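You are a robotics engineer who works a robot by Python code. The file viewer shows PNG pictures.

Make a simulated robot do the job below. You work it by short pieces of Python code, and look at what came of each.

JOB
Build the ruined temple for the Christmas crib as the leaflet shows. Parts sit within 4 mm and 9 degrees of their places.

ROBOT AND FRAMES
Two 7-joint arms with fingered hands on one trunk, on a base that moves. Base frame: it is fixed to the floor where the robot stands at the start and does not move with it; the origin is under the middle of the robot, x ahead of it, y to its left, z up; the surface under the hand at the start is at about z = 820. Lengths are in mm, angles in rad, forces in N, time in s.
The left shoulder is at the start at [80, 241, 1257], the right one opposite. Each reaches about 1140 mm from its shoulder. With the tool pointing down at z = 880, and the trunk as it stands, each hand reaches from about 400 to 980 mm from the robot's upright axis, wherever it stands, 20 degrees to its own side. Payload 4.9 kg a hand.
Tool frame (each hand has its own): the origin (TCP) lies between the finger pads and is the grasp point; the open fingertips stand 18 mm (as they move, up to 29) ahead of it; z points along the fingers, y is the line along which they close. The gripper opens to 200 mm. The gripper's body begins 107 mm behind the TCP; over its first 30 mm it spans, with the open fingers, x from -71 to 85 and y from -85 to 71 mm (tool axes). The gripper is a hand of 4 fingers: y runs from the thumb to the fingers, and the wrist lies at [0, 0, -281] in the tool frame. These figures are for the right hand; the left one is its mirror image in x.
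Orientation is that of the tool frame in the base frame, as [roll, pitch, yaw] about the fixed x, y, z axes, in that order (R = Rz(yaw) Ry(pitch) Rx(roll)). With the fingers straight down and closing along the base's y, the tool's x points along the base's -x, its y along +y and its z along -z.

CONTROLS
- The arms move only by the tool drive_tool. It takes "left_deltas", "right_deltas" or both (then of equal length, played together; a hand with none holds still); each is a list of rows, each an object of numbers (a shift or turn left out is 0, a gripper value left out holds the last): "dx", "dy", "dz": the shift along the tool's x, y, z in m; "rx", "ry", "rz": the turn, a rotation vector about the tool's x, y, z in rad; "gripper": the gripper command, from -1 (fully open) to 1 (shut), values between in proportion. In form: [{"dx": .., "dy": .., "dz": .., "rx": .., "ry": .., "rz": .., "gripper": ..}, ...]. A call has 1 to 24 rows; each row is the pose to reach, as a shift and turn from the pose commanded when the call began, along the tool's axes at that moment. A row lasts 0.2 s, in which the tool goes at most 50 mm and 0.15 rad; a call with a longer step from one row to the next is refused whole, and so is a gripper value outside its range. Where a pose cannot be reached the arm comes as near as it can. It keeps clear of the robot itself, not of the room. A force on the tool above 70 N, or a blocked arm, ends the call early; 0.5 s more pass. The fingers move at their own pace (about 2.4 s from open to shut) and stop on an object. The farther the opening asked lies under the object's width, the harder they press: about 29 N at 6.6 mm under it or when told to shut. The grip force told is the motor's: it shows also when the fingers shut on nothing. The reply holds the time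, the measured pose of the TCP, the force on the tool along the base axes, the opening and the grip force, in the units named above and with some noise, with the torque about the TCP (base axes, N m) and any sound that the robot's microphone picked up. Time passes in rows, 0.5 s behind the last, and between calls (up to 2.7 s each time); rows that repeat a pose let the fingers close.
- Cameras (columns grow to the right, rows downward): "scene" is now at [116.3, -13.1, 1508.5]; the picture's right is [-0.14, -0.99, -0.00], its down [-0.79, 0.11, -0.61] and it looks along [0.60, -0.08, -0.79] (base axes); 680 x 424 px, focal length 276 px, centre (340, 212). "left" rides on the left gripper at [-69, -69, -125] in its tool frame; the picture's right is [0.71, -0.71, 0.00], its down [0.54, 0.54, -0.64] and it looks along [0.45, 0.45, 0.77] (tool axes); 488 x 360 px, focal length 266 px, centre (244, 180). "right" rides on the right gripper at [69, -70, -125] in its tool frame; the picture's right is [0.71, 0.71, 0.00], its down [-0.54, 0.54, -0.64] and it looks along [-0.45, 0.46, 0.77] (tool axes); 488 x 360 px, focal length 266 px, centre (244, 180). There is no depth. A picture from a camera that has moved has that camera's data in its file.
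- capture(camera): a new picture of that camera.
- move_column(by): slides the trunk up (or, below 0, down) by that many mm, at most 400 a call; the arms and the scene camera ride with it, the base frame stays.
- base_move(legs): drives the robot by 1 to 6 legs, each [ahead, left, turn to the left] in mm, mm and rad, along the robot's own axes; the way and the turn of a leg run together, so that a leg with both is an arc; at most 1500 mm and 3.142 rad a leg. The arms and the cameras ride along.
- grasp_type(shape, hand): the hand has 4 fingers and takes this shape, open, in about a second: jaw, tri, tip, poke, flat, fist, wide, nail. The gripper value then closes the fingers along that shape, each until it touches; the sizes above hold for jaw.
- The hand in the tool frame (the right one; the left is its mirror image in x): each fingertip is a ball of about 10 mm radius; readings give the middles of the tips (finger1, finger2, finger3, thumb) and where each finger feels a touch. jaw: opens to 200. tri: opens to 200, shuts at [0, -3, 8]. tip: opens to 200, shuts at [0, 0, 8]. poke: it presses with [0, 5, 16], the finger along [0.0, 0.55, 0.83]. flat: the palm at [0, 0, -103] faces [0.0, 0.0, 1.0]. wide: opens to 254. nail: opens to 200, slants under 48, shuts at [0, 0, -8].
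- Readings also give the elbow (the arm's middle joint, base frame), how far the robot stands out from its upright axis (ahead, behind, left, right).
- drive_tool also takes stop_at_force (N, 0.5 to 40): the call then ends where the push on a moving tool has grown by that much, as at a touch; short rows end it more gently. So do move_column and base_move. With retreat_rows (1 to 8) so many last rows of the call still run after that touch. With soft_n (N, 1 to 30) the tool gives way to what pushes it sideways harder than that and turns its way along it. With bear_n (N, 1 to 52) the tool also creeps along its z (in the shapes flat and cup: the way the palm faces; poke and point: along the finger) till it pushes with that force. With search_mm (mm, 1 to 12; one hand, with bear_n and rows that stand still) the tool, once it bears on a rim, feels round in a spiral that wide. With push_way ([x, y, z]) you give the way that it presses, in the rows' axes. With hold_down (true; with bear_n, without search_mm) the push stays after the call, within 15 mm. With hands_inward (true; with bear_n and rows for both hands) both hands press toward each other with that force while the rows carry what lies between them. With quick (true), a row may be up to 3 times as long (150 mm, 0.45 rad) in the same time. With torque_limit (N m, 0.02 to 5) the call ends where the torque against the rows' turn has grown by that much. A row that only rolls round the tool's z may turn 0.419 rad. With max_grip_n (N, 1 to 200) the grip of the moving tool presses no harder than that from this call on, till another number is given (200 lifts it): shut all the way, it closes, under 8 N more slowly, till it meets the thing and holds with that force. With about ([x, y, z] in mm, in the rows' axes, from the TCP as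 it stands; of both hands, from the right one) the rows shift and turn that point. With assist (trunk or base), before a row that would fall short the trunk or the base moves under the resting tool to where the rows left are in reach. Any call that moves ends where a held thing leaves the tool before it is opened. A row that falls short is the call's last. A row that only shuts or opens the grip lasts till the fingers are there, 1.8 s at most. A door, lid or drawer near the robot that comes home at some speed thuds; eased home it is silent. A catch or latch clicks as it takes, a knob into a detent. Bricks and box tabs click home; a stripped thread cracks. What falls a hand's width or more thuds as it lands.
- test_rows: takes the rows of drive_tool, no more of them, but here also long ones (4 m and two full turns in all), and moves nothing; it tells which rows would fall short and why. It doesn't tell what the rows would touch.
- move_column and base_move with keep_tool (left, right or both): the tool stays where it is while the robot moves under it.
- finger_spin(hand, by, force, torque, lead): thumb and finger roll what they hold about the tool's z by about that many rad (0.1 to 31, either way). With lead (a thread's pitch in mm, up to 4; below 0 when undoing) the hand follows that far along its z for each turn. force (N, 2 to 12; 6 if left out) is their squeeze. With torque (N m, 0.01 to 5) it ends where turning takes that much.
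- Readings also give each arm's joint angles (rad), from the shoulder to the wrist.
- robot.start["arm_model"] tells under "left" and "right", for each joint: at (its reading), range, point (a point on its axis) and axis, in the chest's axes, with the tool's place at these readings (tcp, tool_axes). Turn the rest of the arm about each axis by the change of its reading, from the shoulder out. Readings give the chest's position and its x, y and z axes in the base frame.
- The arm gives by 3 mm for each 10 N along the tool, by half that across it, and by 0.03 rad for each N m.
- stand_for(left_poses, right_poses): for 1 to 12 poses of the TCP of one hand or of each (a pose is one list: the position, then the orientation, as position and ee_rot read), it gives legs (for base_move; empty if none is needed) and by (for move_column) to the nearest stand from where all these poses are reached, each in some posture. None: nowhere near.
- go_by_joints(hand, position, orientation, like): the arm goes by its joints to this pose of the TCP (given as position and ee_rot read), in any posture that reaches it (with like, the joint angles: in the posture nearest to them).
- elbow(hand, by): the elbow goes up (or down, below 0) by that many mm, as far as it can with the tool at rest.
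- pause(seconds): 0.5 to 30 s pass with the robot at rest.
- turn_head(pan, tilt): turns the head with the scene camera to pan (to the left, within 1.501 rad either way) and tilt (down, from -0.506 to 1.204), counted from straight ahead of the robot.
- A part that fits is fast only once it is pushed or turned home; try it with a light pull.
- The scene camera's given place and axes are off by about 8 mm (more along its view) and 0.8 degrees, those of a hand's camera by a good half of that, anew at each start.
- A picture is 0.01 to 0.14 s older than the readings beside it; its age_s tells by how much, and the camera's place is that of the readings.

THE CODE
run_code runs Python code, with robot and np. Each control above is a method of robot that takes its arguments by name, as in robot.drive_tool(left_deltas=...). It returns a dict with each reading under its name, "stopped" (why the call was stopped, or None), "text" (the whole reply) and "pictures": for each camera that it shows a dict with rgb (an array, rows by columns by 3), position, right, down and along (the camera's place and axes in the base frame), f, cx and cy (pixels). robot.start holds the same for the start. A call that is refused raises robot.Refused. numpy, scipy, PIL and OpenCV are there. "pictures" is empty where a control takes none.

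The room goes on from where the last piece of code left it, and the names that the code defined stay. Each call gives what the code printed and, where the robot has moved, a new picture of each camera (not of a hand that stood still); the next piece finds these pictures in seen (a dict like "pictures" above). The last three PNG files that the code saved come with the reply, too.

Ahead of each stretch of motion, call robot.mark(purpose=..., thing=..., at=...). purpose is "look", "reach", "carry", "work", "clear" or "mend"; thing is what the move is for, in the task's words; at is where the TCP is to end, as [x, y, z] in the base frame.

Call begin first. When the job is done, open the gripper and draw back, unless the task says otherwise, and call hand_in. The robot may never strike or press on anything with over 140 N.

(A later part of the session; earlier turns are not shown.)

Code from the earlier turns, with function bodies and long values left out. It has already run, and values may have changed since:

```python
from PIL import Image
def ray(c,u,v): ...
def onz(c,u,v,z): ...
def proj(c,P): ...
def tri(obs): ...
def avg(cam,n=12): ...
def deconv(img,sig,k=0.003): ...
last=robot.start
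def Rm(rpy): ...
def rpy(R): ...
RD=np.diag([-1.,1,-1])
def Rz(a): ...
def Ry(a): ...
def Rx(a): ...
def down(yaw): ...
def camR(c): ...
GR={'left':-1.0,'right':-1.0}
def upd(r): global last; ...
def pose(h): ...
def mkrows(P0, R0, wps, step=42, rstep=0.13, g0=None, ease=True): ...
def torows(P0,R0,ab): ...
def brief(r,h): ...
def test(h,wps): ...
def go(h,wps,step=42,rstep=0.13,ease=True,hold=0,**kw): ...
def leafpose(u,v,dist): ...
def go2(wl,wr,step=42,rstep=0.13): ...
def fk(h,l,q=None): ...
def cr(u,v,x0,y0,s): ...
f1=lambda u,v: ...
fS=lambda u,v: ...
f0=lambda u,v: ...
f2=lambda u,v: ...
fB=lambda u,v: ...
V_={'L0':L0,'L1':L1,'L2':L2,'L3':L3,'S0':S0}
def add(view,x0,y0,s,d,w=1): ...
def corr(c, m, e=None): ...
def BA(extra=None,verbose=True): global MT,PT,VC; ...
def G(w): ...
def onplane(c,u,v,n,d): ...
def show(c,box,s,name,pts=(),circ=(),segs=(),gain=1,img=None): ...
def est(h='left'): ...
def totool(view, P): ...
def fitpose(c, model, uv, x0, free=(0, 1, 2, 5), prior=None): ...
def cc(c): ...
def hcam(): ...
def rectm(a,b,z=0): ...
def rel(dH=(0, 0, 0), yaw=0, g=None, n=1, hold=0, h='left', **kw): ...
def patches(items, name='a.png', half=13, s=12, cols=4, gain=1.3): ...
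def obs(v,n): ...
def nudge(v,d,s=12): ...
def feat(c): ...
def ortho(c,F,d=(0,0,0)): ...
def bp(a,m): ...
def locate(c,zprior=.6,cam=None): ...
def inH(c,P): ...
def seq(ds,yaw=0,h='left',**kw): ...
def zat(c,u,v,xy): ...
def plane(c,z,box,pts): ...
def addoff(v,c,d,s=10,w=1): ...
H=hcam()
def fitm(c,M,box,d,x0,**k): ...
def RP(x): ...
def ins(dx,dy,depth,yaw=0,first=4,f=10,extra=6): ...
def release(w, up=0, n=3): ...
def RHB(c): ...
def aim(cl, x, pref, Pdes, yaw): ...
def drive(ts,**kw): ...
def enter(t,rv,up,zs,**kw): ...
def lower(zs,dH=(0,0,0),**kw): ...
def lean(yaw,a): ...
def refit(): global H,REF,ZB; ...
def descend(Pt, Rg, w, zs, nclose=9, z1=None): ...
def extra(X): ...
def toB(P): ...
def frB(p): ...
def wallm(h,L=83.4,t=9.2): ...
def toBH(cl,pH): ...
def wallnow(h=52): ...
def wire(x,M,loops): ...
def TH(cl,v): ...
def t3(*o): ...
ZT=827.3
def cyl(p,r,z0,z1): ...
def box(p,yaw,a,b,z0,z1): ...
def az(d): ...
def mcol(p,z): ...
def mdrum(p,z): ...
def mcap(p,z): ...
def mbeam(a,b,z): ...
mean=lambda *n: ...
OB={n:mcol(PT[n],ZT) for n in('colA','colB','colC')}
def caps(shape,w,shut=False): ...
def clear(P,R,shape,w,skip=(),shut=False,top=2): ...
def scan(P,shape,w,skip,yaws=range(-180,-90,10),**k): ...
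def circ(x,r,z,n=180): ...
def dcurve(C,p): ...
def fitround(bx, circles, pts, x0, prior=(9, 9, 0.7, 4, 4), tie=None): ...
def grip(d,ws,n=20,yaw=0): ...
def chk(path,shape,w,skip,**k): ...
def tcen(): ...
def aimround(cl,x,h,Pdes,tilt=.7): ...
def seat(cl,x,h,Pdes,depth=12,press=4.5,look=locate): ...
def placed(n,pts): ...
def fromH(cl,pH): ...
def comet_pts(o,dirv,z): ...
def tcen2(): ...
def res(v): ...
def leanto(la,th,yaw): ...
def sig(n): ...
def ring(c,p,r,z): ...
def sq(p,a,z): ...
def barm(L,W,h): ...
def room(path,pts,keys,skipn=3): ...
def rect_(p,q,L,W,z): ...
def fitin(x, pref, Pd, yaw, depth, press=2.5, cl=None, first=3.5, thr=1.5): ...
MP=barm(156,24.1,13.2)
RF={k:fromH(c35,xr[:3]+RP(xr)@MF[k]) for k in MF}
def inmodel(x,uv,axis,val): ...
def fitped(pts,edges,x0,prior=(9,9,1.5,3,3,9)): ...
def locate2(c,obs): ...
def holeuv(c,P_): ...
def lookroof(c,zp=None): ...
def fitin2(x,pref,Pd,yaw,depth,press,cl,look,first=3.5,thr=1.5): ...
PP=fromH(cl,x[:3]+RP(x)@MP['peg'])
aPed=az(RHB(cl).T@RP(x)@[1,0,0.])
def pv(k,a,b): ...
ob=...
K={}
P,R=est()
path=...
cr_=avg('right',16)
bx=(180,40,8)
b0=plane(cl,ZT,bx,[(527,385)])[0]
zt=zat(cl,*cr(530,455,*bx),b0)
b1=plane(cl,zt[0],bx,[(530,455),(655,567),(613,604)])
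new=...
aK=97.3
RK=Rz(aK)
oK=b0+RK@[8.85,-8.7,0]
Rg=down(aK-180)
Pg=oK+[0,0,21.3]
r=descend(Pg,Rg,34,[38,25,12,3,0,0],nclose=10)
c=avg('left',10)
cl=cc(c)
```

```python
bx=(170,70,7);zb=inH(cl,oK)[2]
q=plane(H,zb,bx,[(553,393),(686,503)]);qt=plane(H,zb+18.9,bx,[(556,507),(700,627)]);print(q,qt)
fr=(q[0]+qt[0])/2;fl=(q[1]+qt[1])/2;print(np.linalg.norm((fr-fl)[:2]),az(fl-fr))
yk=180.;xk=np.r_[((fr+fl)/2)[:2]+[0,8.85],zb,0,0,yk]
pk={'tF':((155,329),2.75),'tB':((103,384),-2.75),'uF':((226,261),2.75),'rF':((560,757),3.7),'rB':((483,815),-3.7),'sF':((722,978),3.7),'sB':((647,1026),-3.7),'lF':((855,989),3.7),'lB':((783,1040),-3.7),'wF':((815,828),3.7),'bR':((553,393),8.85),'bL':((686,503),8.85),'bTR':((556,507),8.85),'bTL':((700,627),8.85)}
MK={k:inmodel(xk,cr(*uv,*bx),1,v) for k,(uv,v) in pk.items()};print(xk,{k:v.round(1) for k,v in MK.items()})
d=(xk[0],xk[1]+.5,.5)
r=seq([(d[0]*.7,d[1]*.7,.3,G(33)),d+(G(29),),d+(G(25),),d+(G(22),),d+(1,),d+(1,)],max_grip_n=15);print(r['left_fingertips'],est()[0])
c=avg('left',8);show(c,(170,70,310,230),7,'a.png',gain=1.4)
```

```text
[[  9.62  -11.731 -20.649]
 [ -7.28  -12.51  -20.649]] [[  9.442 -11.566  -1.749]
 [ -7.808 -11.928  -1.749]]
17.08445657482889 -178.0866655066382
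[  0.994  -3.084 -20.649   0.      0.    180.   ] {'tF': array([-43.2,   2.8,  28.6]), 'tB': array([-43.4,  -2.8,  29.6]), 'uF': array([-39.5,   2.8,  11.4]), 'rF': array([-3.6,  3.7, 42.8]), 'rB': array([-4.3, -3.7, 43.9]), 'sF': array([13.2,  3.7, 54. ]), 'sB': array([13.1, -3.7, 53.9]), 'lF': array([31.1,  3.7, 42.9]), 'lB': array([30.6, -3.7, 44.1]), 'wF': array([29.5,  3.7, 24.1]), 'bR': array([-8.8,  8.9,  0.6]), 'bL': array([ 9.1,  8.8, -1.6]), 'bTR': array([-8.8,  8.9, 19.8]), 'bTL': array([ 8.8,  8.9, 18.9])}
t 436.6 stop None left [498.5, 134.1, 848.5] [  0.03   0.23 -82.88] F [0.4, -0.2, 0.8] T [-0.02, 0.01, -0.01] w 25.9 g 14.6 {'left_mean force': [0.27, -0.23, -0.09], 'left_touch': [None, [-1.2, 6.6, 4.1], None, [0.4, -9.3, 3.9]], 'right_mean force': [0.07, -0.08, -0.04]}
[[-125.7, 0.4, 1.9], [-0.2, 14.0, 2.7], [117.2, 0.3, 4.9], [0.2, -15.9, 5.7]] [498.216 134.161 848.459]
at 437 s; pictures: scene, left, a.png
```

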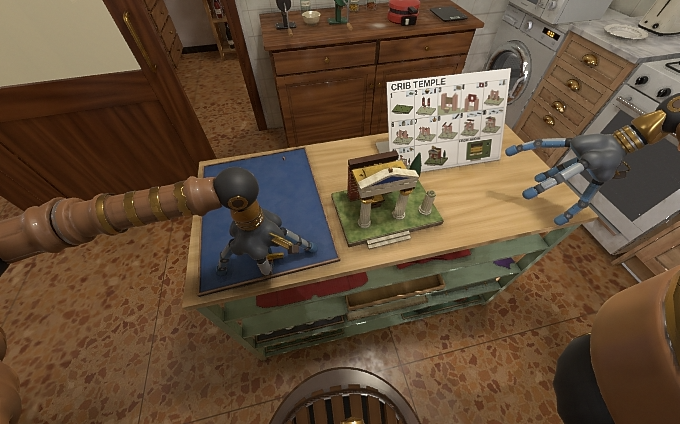

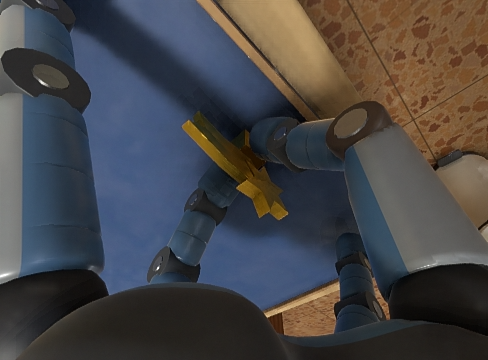

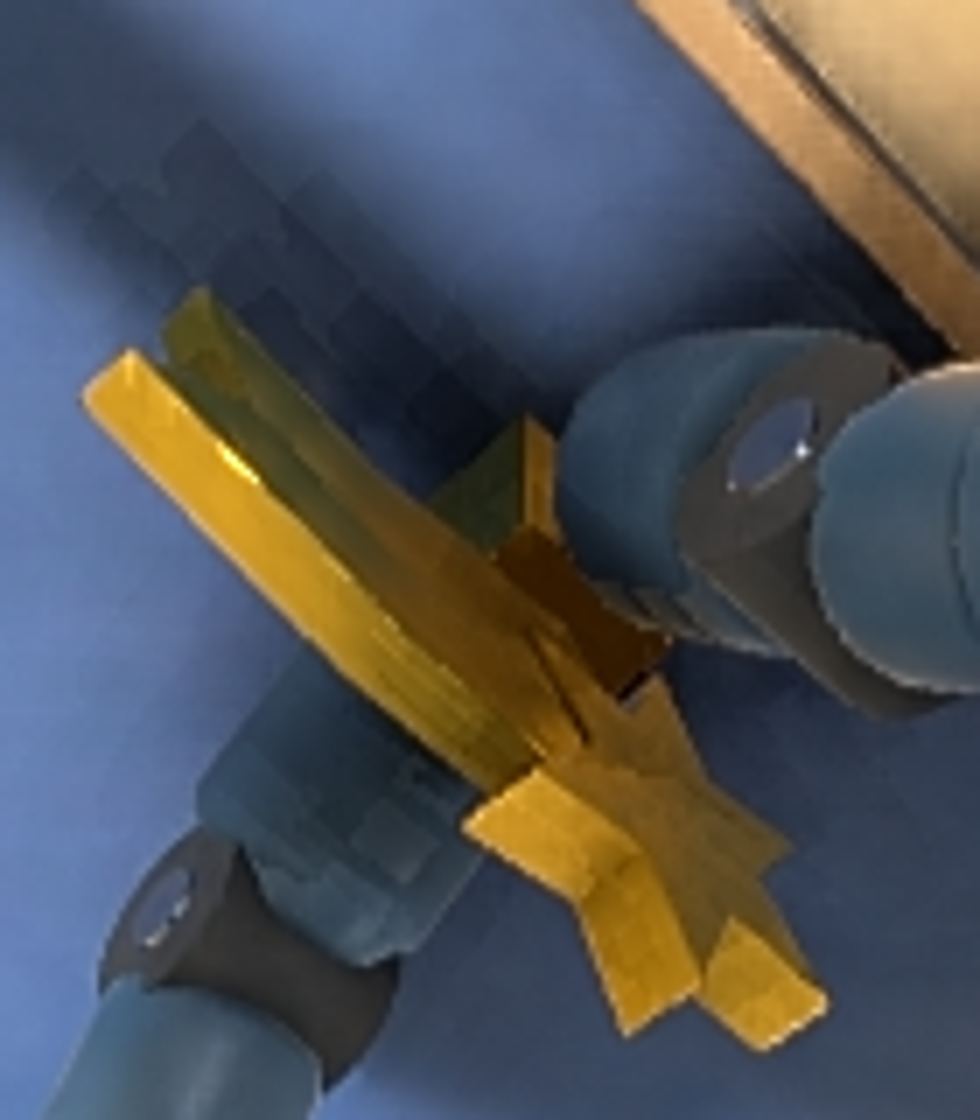

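```python
import inspect
print(RF); print(MP)
print(pose('left'), GR)
print({k:v for k,v in last.items() if k.startswith('left')})
cl_=avg('left',4); show(cl_,(0,0,488,360),2,'a.png')
cs_=avg('scene',4); show(cs_,(200,100,500,330),4,'b.png')
```

```text
{'n1': array([ 600.059, -128.676,  991.2  ]), 'n2': array([ 653.097, -122.474,  991.225]), 'f1': array([ 616.69 , -270.906,  990.746]), 'f2': array([ 669.728, -264.705,  990.771]), 'n1b': array([ 600.06 , -128.635,  978.5  ]), 'n2b': array([ 653.099, -122.434,  978.525]), 'hn': array([ 628.483, -141.864,  991.16 ]), 'hf': array([ 641.304, -251.516,  990.81 ]), 'f1b': array([ 616.691, -270.866,  978.046]), 'f2b': array([ 669.73 , -264.664,  978.071])}
{'n1': (78.0, 12.05, 0), 'n2': (78.0, -12.05, 0), 'f1': (-78.0, 12.05, 0), 'f2': (-78.0, -12.05, 0), 'n1b': (78.0, 12.05, -13.2), 'n2b': (78.0, -12.05, -13.2), 'peg': (np.float64(0.0), np.float64(-0.0), np.float64(38.52428667729944)), 'pb': (4.1, 0, np.float64(28.038304299097163))}
(array([498.5, 134.1, 848.5]), array([[-0.124,  0.992,  0.   ],
       [ 0.992,  0.124,  0.004],
       [ 0.004,  0.001, -1.   ]])) {'left': 1, 'right': -1.0}
{'left_position': [498.5, 134.1, 848.5], 'left_ee_rot': [3.141, -0.004, 1.695], 'left_contact_force': [0.4, -0.2, 0.8], 'left_mean force': [0.27, -0.23, -0.09], 'left_ft_torque': [-0.02, 0.01, -0.01], 'left_width': 25.9, 'left_grasp_force': 14.6, 'left_shape': 'tip', 'left_fingertips': [[-125.7, 0.4, 1.9], [-0.2, 14.0, 2.7], [117.2, 0.3, 4.9], [0.2, -15.9, 5.7]], 'left_touch': [None, [-1.2, 6.6, 4.1], None, [0.4, -9.3, 3.9]], 'left_joint angles': [0.846, 1.33, -1.785, 2.248, 1.248, -1.56, 1.555], 'left_elbow': [396.0, 538.1, 1148.5], "left joints allow a turn about the tool's z of": [4.712, -1.571]}
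at 437 s; pictures: a.png, b.png
```

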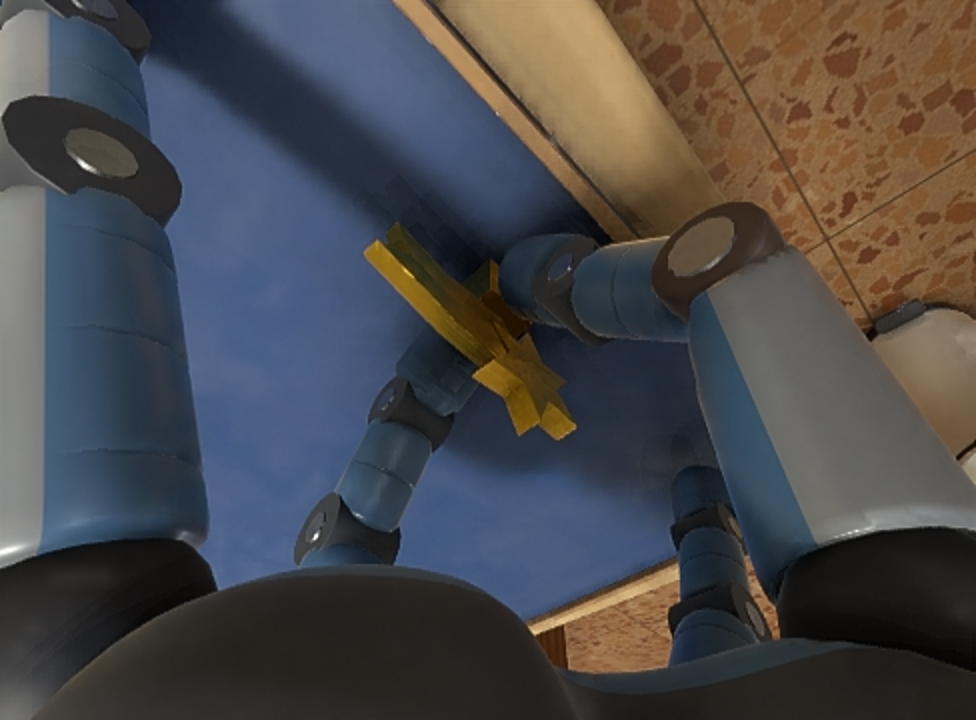

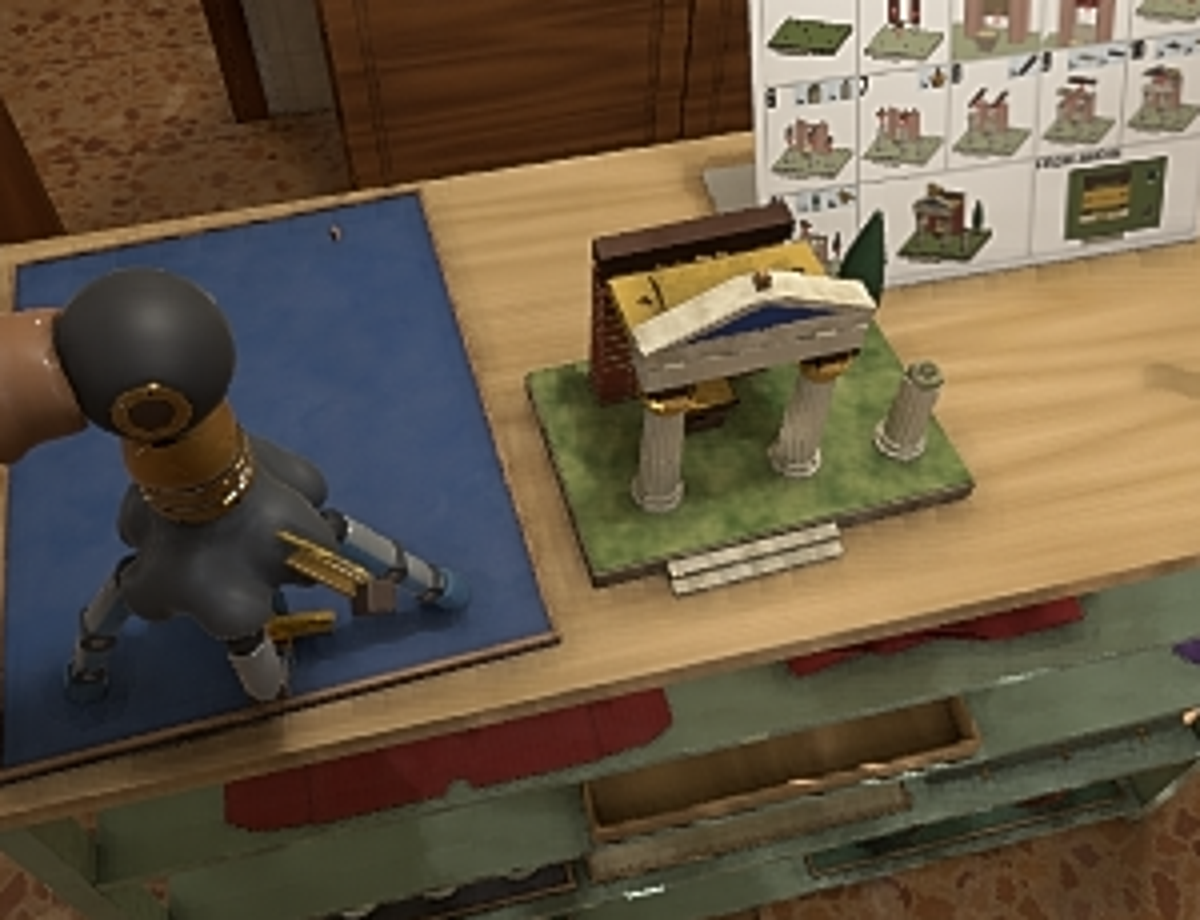

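```python
cs_=avg('scene',24)
show(cs_,(265,140,305,175),22,'a.png',img=deconv(cs_['img'],.7))
show(cs_,(380,40,520,180),8,'b.png',img=deconv(cs_['img'],.7))
s0=robot.start['pictures']['scene']; print({k:np.round(v,2) for k,v in s0.items() if k!='rgb'}); print({k:np.round(v,2) for k,v in cs_.items() if k not in('rgb','img')})
Image.fromarray(s0['rgb']).resize((1360,848),Image.BICUBIC).save('c.png')
import os; print(sorted(os.listdir('.')))
print(list(OB.keys()))
```

```text
{'position': array([ 116.3,  -13.1, 1508.5]), 'right': array([-0.14, -0.99, -0.  ]), 'down': array([-0.79,  0.11, -0.61]), 'along': array([ 0.6 , -0.08, -0.79]), 'f': np.float64(275.8), 'cx': np.float64(340.0), 'cy': np.float64(212.0), 'age_s': np.float64(0.1)}
{'position': array([ 115.5,  -14. , 1515.2]), 'right': array([-0.14, -0.99, -0.  ]), 'down': array([-0.79,  0.11, -0.61]), 'along': array([ 0.6 , -0.08, -0.79]), 'f': np.float64(275.8), 'cx': np.float64(340.0), 'cy': np.float64(212.0), 'age_s': np.float64(0.1)}
['.link', '.mark', '.new', '.shown', 'a.png', 'b.png', 'c.png', 'now.json', 'pics', 'printed.txt']
['comet', 'holders', 'pierL', 'pierR', 'wall', 'manger', 'leaflet', 'colC*', 'colB*', 'colA*', 'drumA*', 'drumB*', 'stub*', 'capB*', 'capA*', 'rim', 'beamB*', 'beamA*', 'rear*', 'rimR', 'rimF', 'arch*', 'roof*', 'ped*', 'cyp*']
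at 437 s; pictures: a.png, b.png, c.png
```

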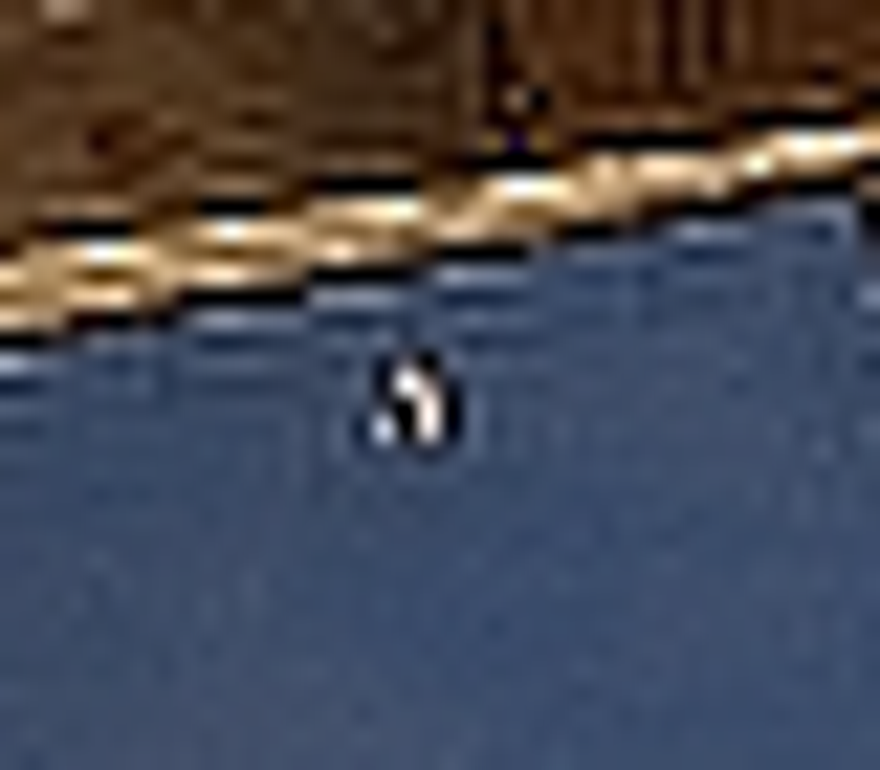

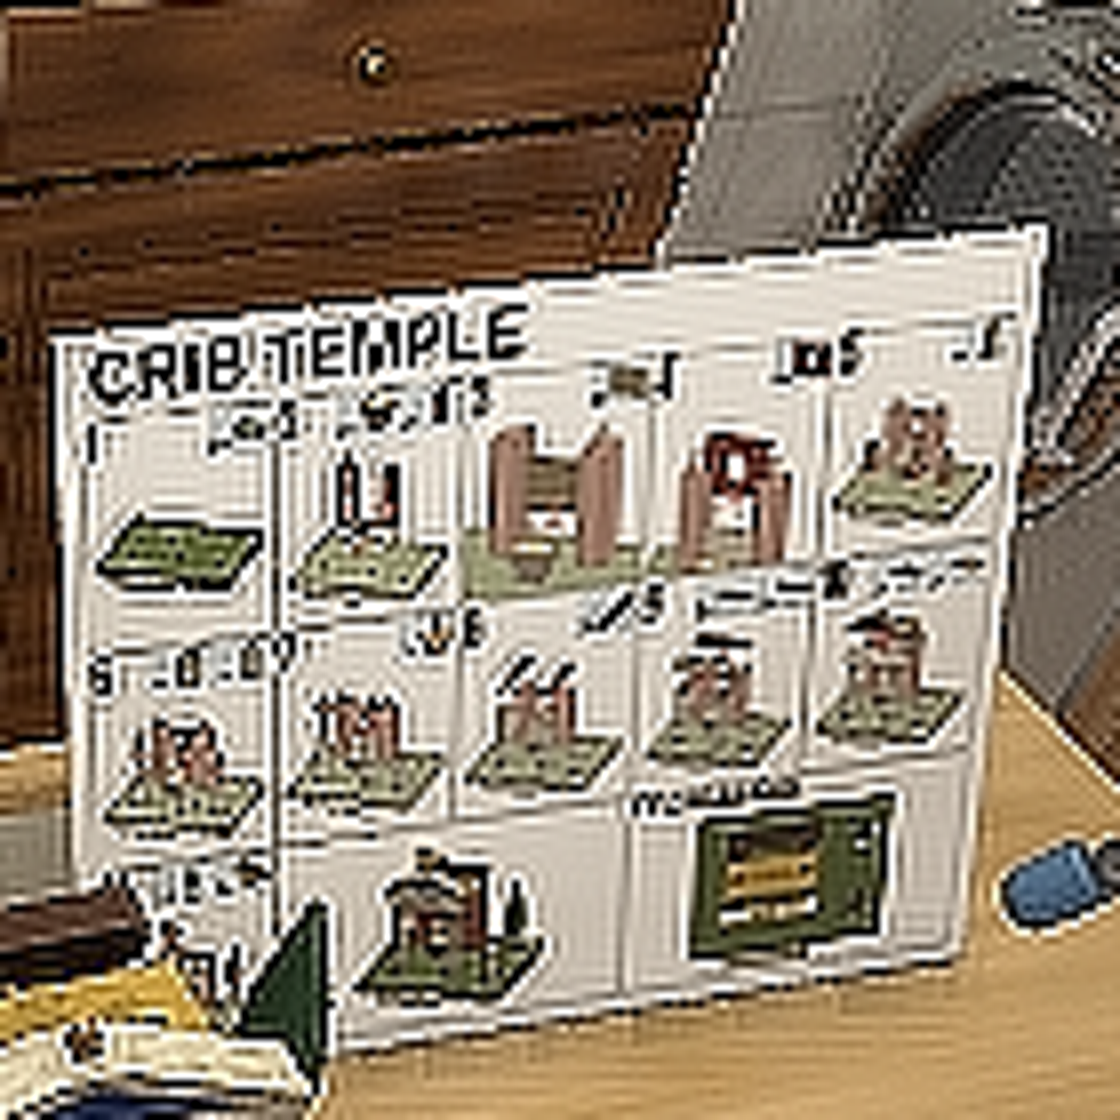

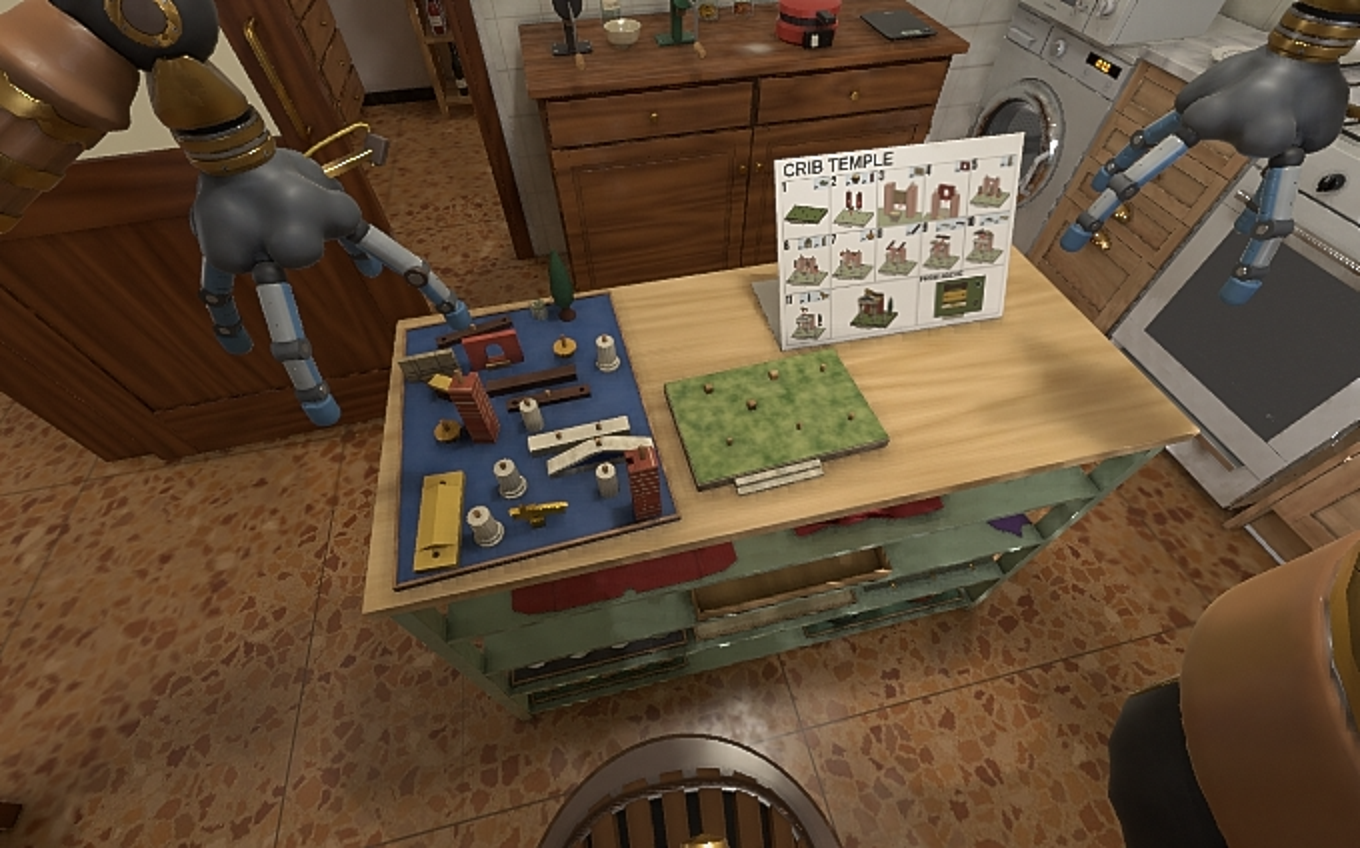

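```python
bx=(170,70,7)
dK=dict(tF=(130,350),tB=(82,400),uF=(203,285),rF=(537,766),rB=(462,826),sF=(698,988),sB=(625,1038),lF=(830,1004),lB=(764,1053),wF=(793,849),bR=(529,415),bTR=(527,527))
x0=np.array([0,-1.3,-20.5,0,0,180.])
xK=fitm(H,MK,bx,dK,x0,free=(0,1,2,3,4,5),prior=[3,.7,1,3,3,5])
print(tcen2())
cl_=avg('left',6)
def modelpts(x,M): return [proj(H,RP(x)@np.array(v)+x[:3]) for v in M.values()]
show(cl_,(170,70,310,230),7,'a.png',pts=modelpts(xK,MK),gain=1.3)
Rh=Rz(aPed)@RP(xK).T;Rg=Rh@RD;hv=np.array(PP)+[0,0,12]-Rh@xK[:3]
print(hv,np.degrees(rpy(Rh)))
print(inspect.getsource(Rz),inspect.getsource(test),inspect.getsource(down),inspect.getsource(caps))
```

```text
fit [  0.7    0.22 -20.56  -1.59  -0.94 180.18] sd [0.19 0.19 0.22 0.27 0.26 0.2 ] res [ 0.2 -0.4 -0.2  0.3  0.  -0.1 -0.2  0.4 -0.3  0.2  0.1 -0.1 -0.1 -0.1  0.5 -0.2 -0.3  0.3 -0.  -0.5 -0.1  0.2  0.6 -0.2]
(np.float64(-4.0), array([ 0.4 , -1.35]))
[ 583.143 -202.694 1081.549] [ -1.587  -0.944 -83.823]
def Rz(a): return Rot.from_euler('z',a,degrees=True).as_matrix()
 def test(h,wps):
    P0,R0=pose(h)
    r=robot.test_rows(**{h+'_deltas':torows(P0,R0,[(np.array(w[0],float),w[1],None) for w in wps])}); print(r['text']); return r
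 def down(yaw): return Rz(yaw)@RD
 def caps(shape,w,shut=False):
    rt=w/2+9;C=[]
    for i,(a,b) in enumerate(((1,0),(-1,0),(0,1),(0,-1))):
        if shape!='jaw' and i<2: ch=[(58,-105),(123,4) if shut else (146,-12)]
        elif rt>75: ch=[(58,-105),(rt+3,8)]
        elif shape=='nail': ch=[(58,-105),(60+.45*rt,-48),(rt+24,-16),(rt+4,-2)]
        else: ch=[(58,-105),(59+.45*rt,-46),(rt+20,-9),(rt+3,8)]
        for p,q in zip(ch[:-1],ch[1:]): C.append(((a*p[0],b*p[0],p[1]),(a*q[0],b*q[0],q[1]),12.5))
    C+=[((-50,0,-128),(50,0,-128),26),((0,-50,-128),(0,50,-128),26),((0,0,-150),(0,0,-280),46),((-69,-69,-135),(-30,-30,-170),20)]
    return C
at 437 s; pictures: a.png
```

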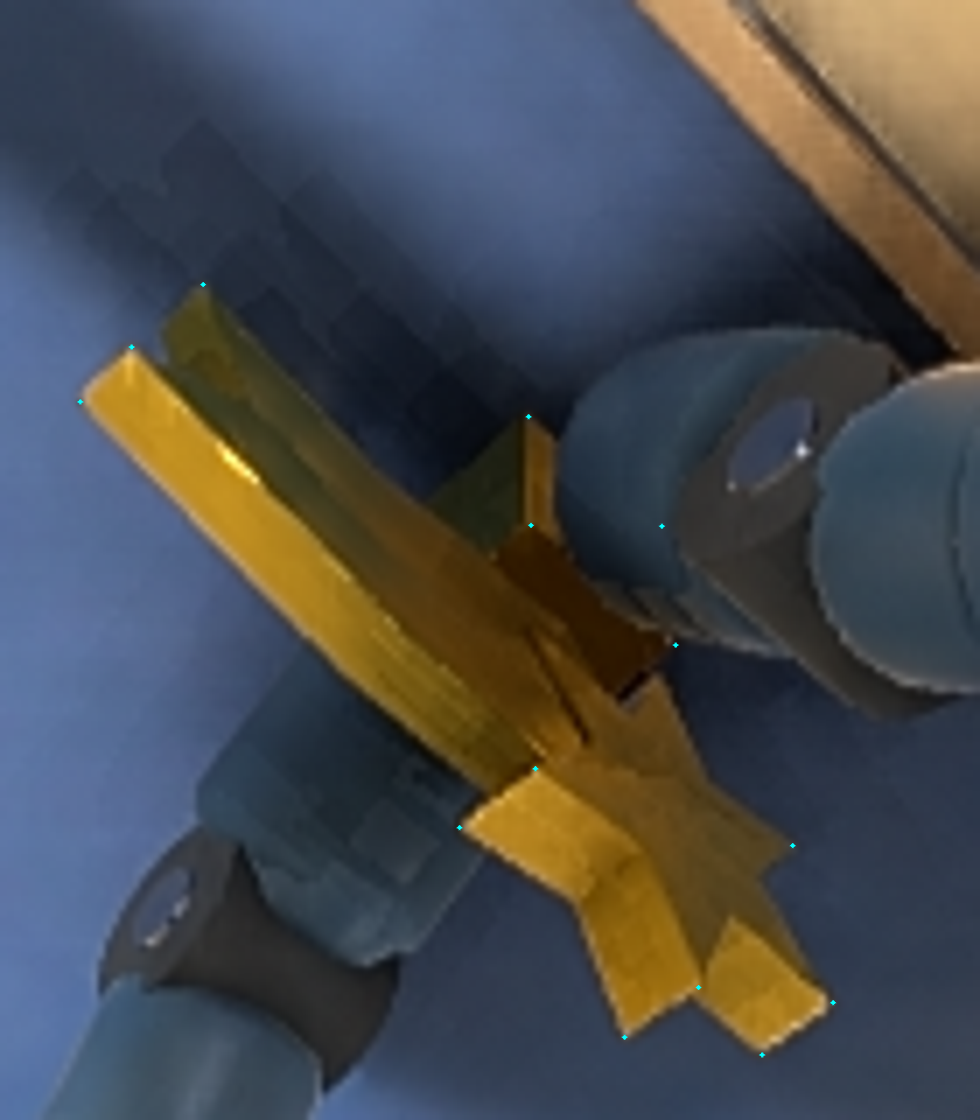

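```python
P0,R0=pose('left')
Rg=Rz(aPed)@RP(np.r_[xK[:3],-1.0,-0.6,180.2]).T@RD
hv=np.array([583.1,-202.7,1083.])
path=[(P0+[0,0,25],R0),(np.array([505,125,950.]),R0),(np.array([525,80,1060.]),Rg),(np.array([550,0,1105.]),Rg),(np.array([578,-160,1108.]),Rg),(hv+[0,3,14],Rg),(hv,Rg)]
chk(path,'tip',17,('comet','holders','pierL_','rim','rimR','rimF'))
ptsK=np.array([RP(xK)@np.array(v)+xK[:3] for v in list(MK.values())+[(8.85,-8.85,0),(-8.85,-8.85,0),(8.85,8.85,0)]])
room(path,ptsK,['ped*','arch*','roof*','rear*','cyp*','beamA*','beamB*'])
test('left',path)
```

```text
least room (18.0, 'ped*', [583.0, -203.0, 1083.0])
load room [254 250 246 241 237 232 229 225 222 219 217 211 206 202 198 194 190 186 183 181 179 177 175 168 161 154 148 142 137 132 127 124 119 112 106 101  96  92  89
  85  81  77  74  68  62  57  53  51  49  41  35  31  28  19  14]
every row is in reach
left fingertips at the last pose, as now bent (base frame): [[597.0, -328.0, 1083.0], [597.0, -201.0, 1080.0], [570.0, -87.0, 1077.0], [566.0, -205.0, 1079.0]]
at 437 s; pictures: scene
```

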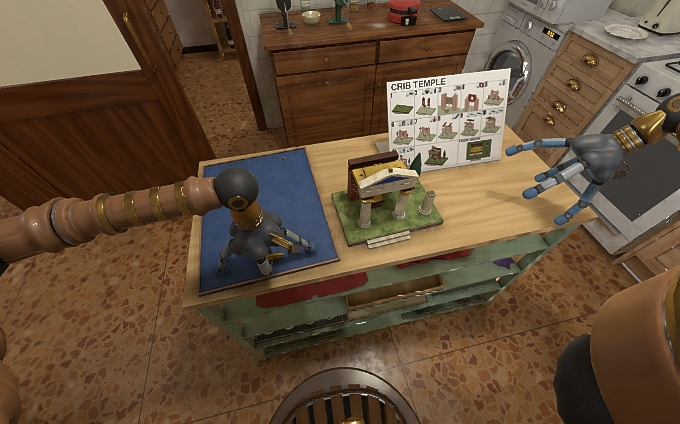

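```python
robot.mark(purpose='carry',thing='comet',at=[583,-203,1059])
P0,R0=pose('left')
ab=[(P0+[0,0,z],R0,None) for z in(5,14,30)]+mkrows(P0+[0,0,30],R0,path[1:],step=42,ease=True)
ab+=[ab[-1]]
print(len(ab))
r=upd(robot.drive_tool(left_deltas=torows(P0,R0,ab)));brief(r,'left')
cl_=avg('left',8); show(cl_,(0,0,488,360),2,'a.png'); show(cl_,(170,70,310,230),7,'b.png',pts=modelpts(xK,MK),gain=1.3)
print(est()[0],tcen2())
```

```text
18
t 440.5 stop None left [584.6, -201.9, 1083.9] [ -1.01  -0.74 -83.8 ] F [-0.5, 0.4, -0.6] T [0.03, -0.03, 0.02] w 25.1 g 14.9 {'left_touch': [None, [0.2, 6.8, 3.8], None, [0.3, -9.1, 4.1]]}
[ 584.013 -201.864 1083.96 ] (np.float64(-3.9499999999999997), array([-0.25, -1.15]))
at 441 s; pictures: scene, left, a.png, b.png
```

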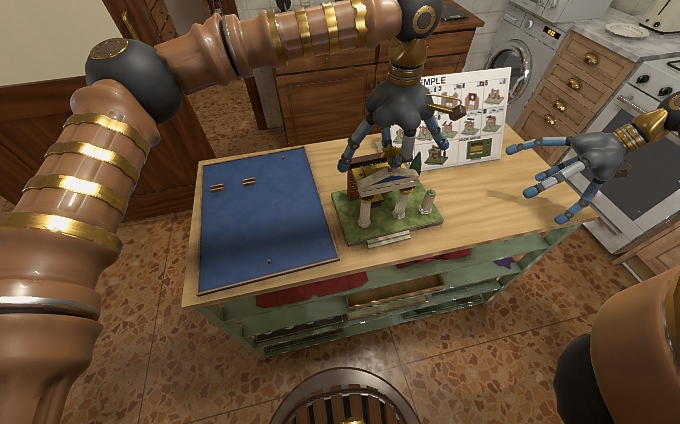

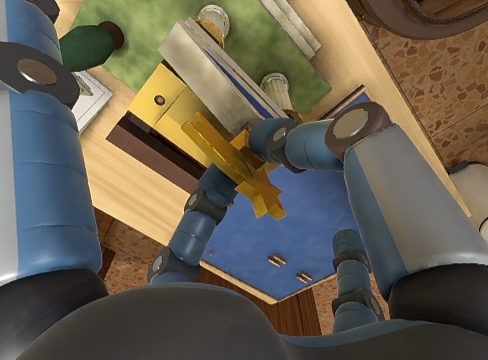

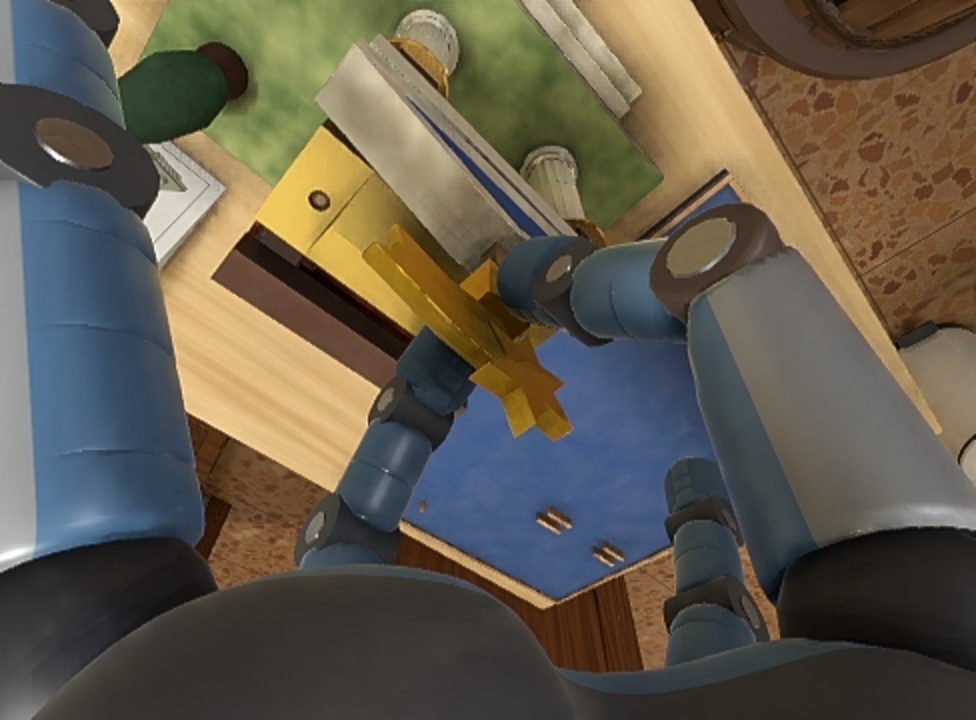

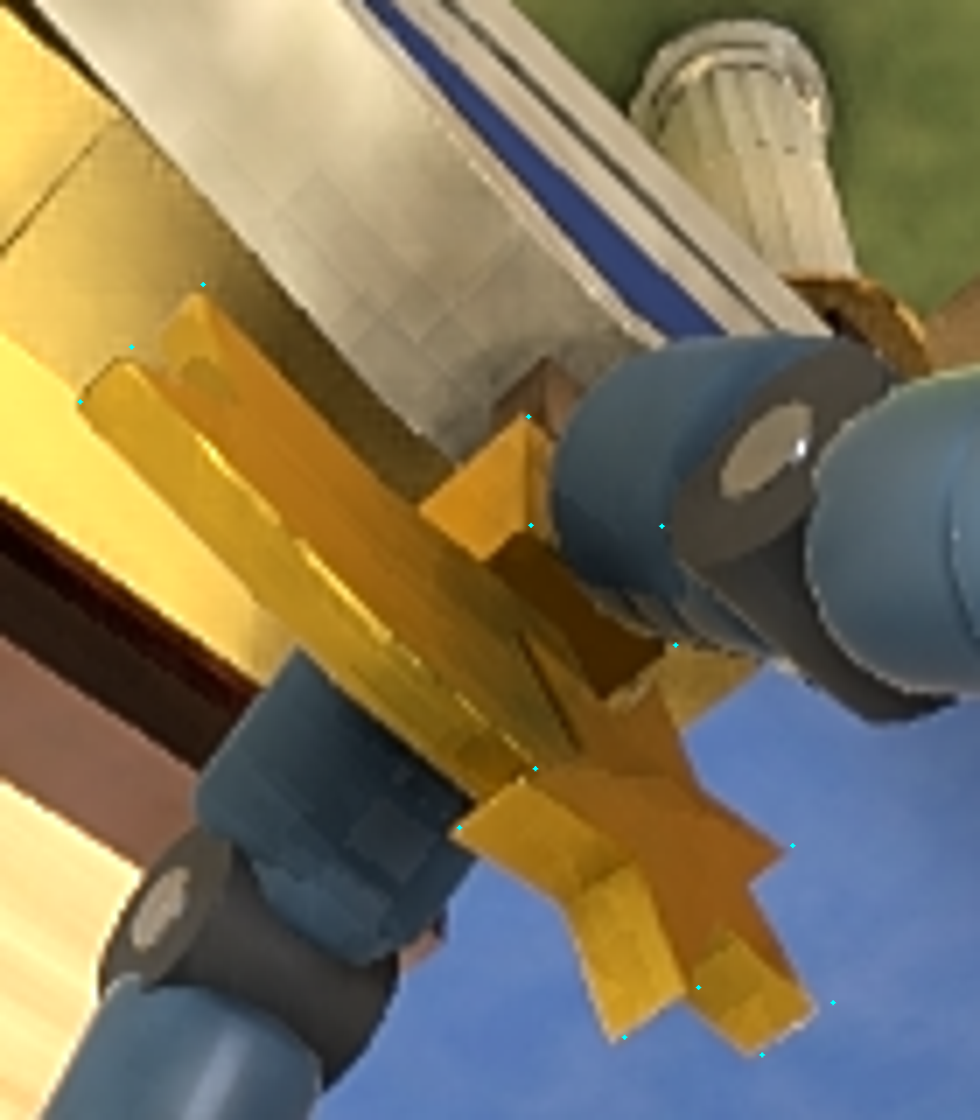

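```python
dK=dict(tF=(127,355),tB=(77,404),uF=(198,289),rF=(523,776),rB=(449,833),sF=(685,995),sB=(612,1043),lF=(820,1010),lB=(752,1058),wF=(786,854),bR=(525,418),bTR=(523,530))
xK=fitm(H,MK,bx,dK,xK,free=(0,1,2,3,4,5),prior=[3,1,1,3,3,5])
try: cA=locate(cl_,1)
except Exception as e: print(e)
cB=locate2(cl_,[(RF['hf'],holeuv(cl_,RF['hf']))])
Rp=Rz(aPed);oP=np.array(PP)-[0,0,38.524]
pp={k:Rp@np.array(v,float)+oP for k,v in MP.items()}
sq=lambda o,a,z:[o+Rp@np.array([i*a,j*a,z]) for i,j in((1,1),(1,-1),(-1,-1),(-1,1),(1,1))]
def ov(c,name,box=(140,10,290,160),s=7):
    show(cl_,box,s,name,pts=[proj(c,v) for v in list(pp.values())+list(RF.values())],segs=[proj(c,sq(np.array(PP),4,0)),proj(c,sq(np.array(PP),4,-10.7))],gain=1.1)
ov(cB,'a.png'); ov(cA,'b.png')
print(pp)
```

```text
fit [  0.63   0.75 -20.78  -0.79  -1.06 179.98] sd [0.19 0.2  0.22 0.28 0.26 0.2 ] res [-0.2 -0.3 -0.3  0.4  0.3 -0.1  0.3 -0.1  0.   0.  -0.  -0.  -0.1  0.   0.2 -0.1 -0.2  0.3 -0.2 -0.5  0.1  0.3  0.3  0.1]
locate [ 1.41 -0.3   0.05] n 21162 ncc 0.41
hole [ 1.6 23.5]
locate2 [ 1.31 -9.42 -0.2 ] [-0.4 -0.3]
{'n1': array([ 562.334, -127.571, 1010.478]), 'n2': array([ 586.287, -124.914, 1010.478]), 'f1': array([ 579.532, -282.62 , 1010.478]), 'f2': array([ 603.485, -279.963, 1010.478]), 'n1b': array([ 562.334, -127.571,  997.278]), 'n2b': array([ 586.287, -124.914,  997.278]), 'peg': array([ 582.909, -203.767, 1049.002]), 'pb': array([ 582.457, -199.692, 1038.516])}
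at 441 s; pictures: a.png, b.png
```

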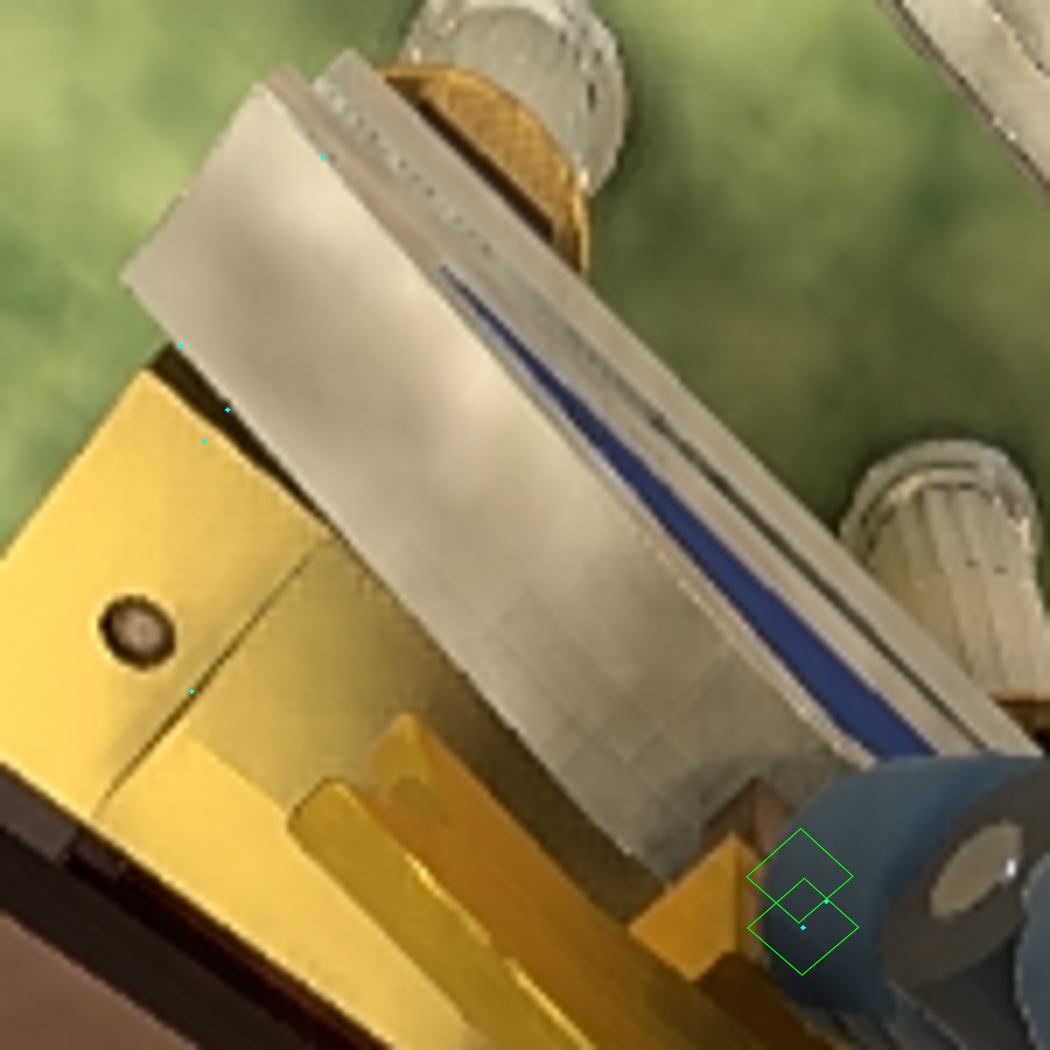

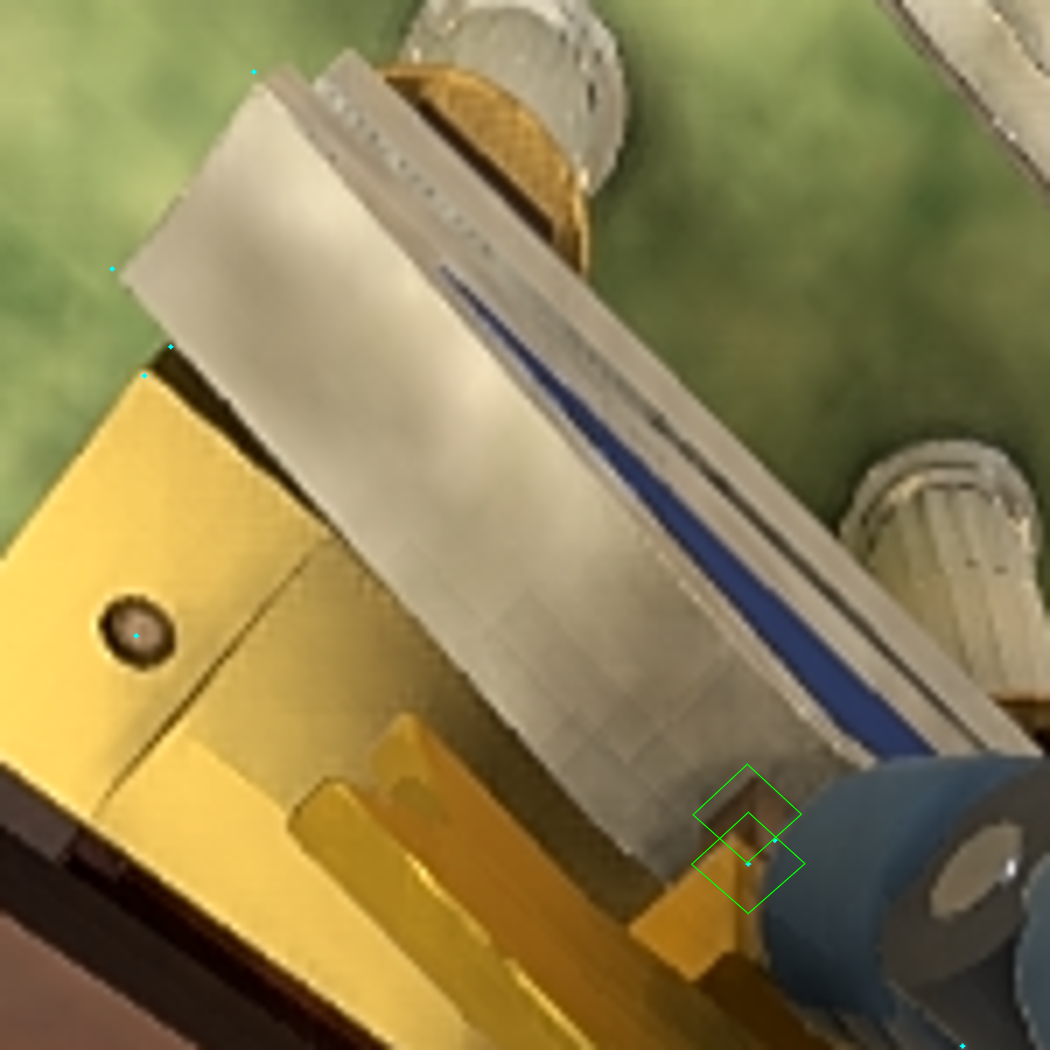

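```python
bxp=(140,10,7)
MP2=dict(MP);MP2['pc']=(-4.,4.,27.9)
xP=fitm(cA,MP2,bxp,dict(f1=(262,84),f2=(120,277),pc=(756,778)),np.r_[oP,0,0,aPed],free=(0,1,2,5),prior=[2,2,.5,1,1,.5])
PP2=RP(xP)@np.array(MP['peg'],float)+xP[:3];print(PP2,PP2-PP)
print(plane(cA,1038.4,bxp,[(756,778),(697,830),(668,885),(620,850),(830,735)]))
t,rv,up=aim(cA,xK,(0,0,0),PP2,aPed)
blk=lambda z:[RP(xK)@np.array([i*8.85,j*8.85,z])+xK[:3] for i,j in((1,1),(1,-1),(-1,-1),(-1,1),(1,1))]
show(cl_,(210,100,280,170),14,'a.png',segs=[proj(cA,sq(PP2,4,0)),proj(cA,sq(PP2,4,-10.7)),proj(H,blk(0)),proj(H,blk(19.3))],gain=1.5)
show(cl_,(210,100,280,170),14,'c.png',gain=1.5)
cr_=avg('right',16); print(proj(cr_,PP2)); u=proj(cr_,PP2).astype(int); show(cr_,(u[0]-45,u[1]-45,u[0]+45,u[1]+45),10,'b.png',img=deconv(cr_['img'],.9),gain=1.4)
```

```text
fit [ 583.04 -202.56 1010.92    0.      0.     96.16] sd [0.27 0.13 0.41 0.21] res [ 0.2 -0.1  0.1  0.3 -0.3 -0.3]
[ 583.045 -202.562 1049.445] [0.135 1.205 0.443]
[[ 579.602 -206.465 1038.4  ]
 [ 588.089 -205.728 1038.4  ]
 [ 594.647 -202.666 1038.4  ]
 [ 595.898 -209.052 1038.4  ]
 [ 570.834 -205.444 1038.4  ]]
shift [ -0.94  -2.05 -13.88] turn [ 0.25 -0.34  0.19]
[277.768 267.679]
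at 441 s; pictures: a.png, c.png, b.png
```

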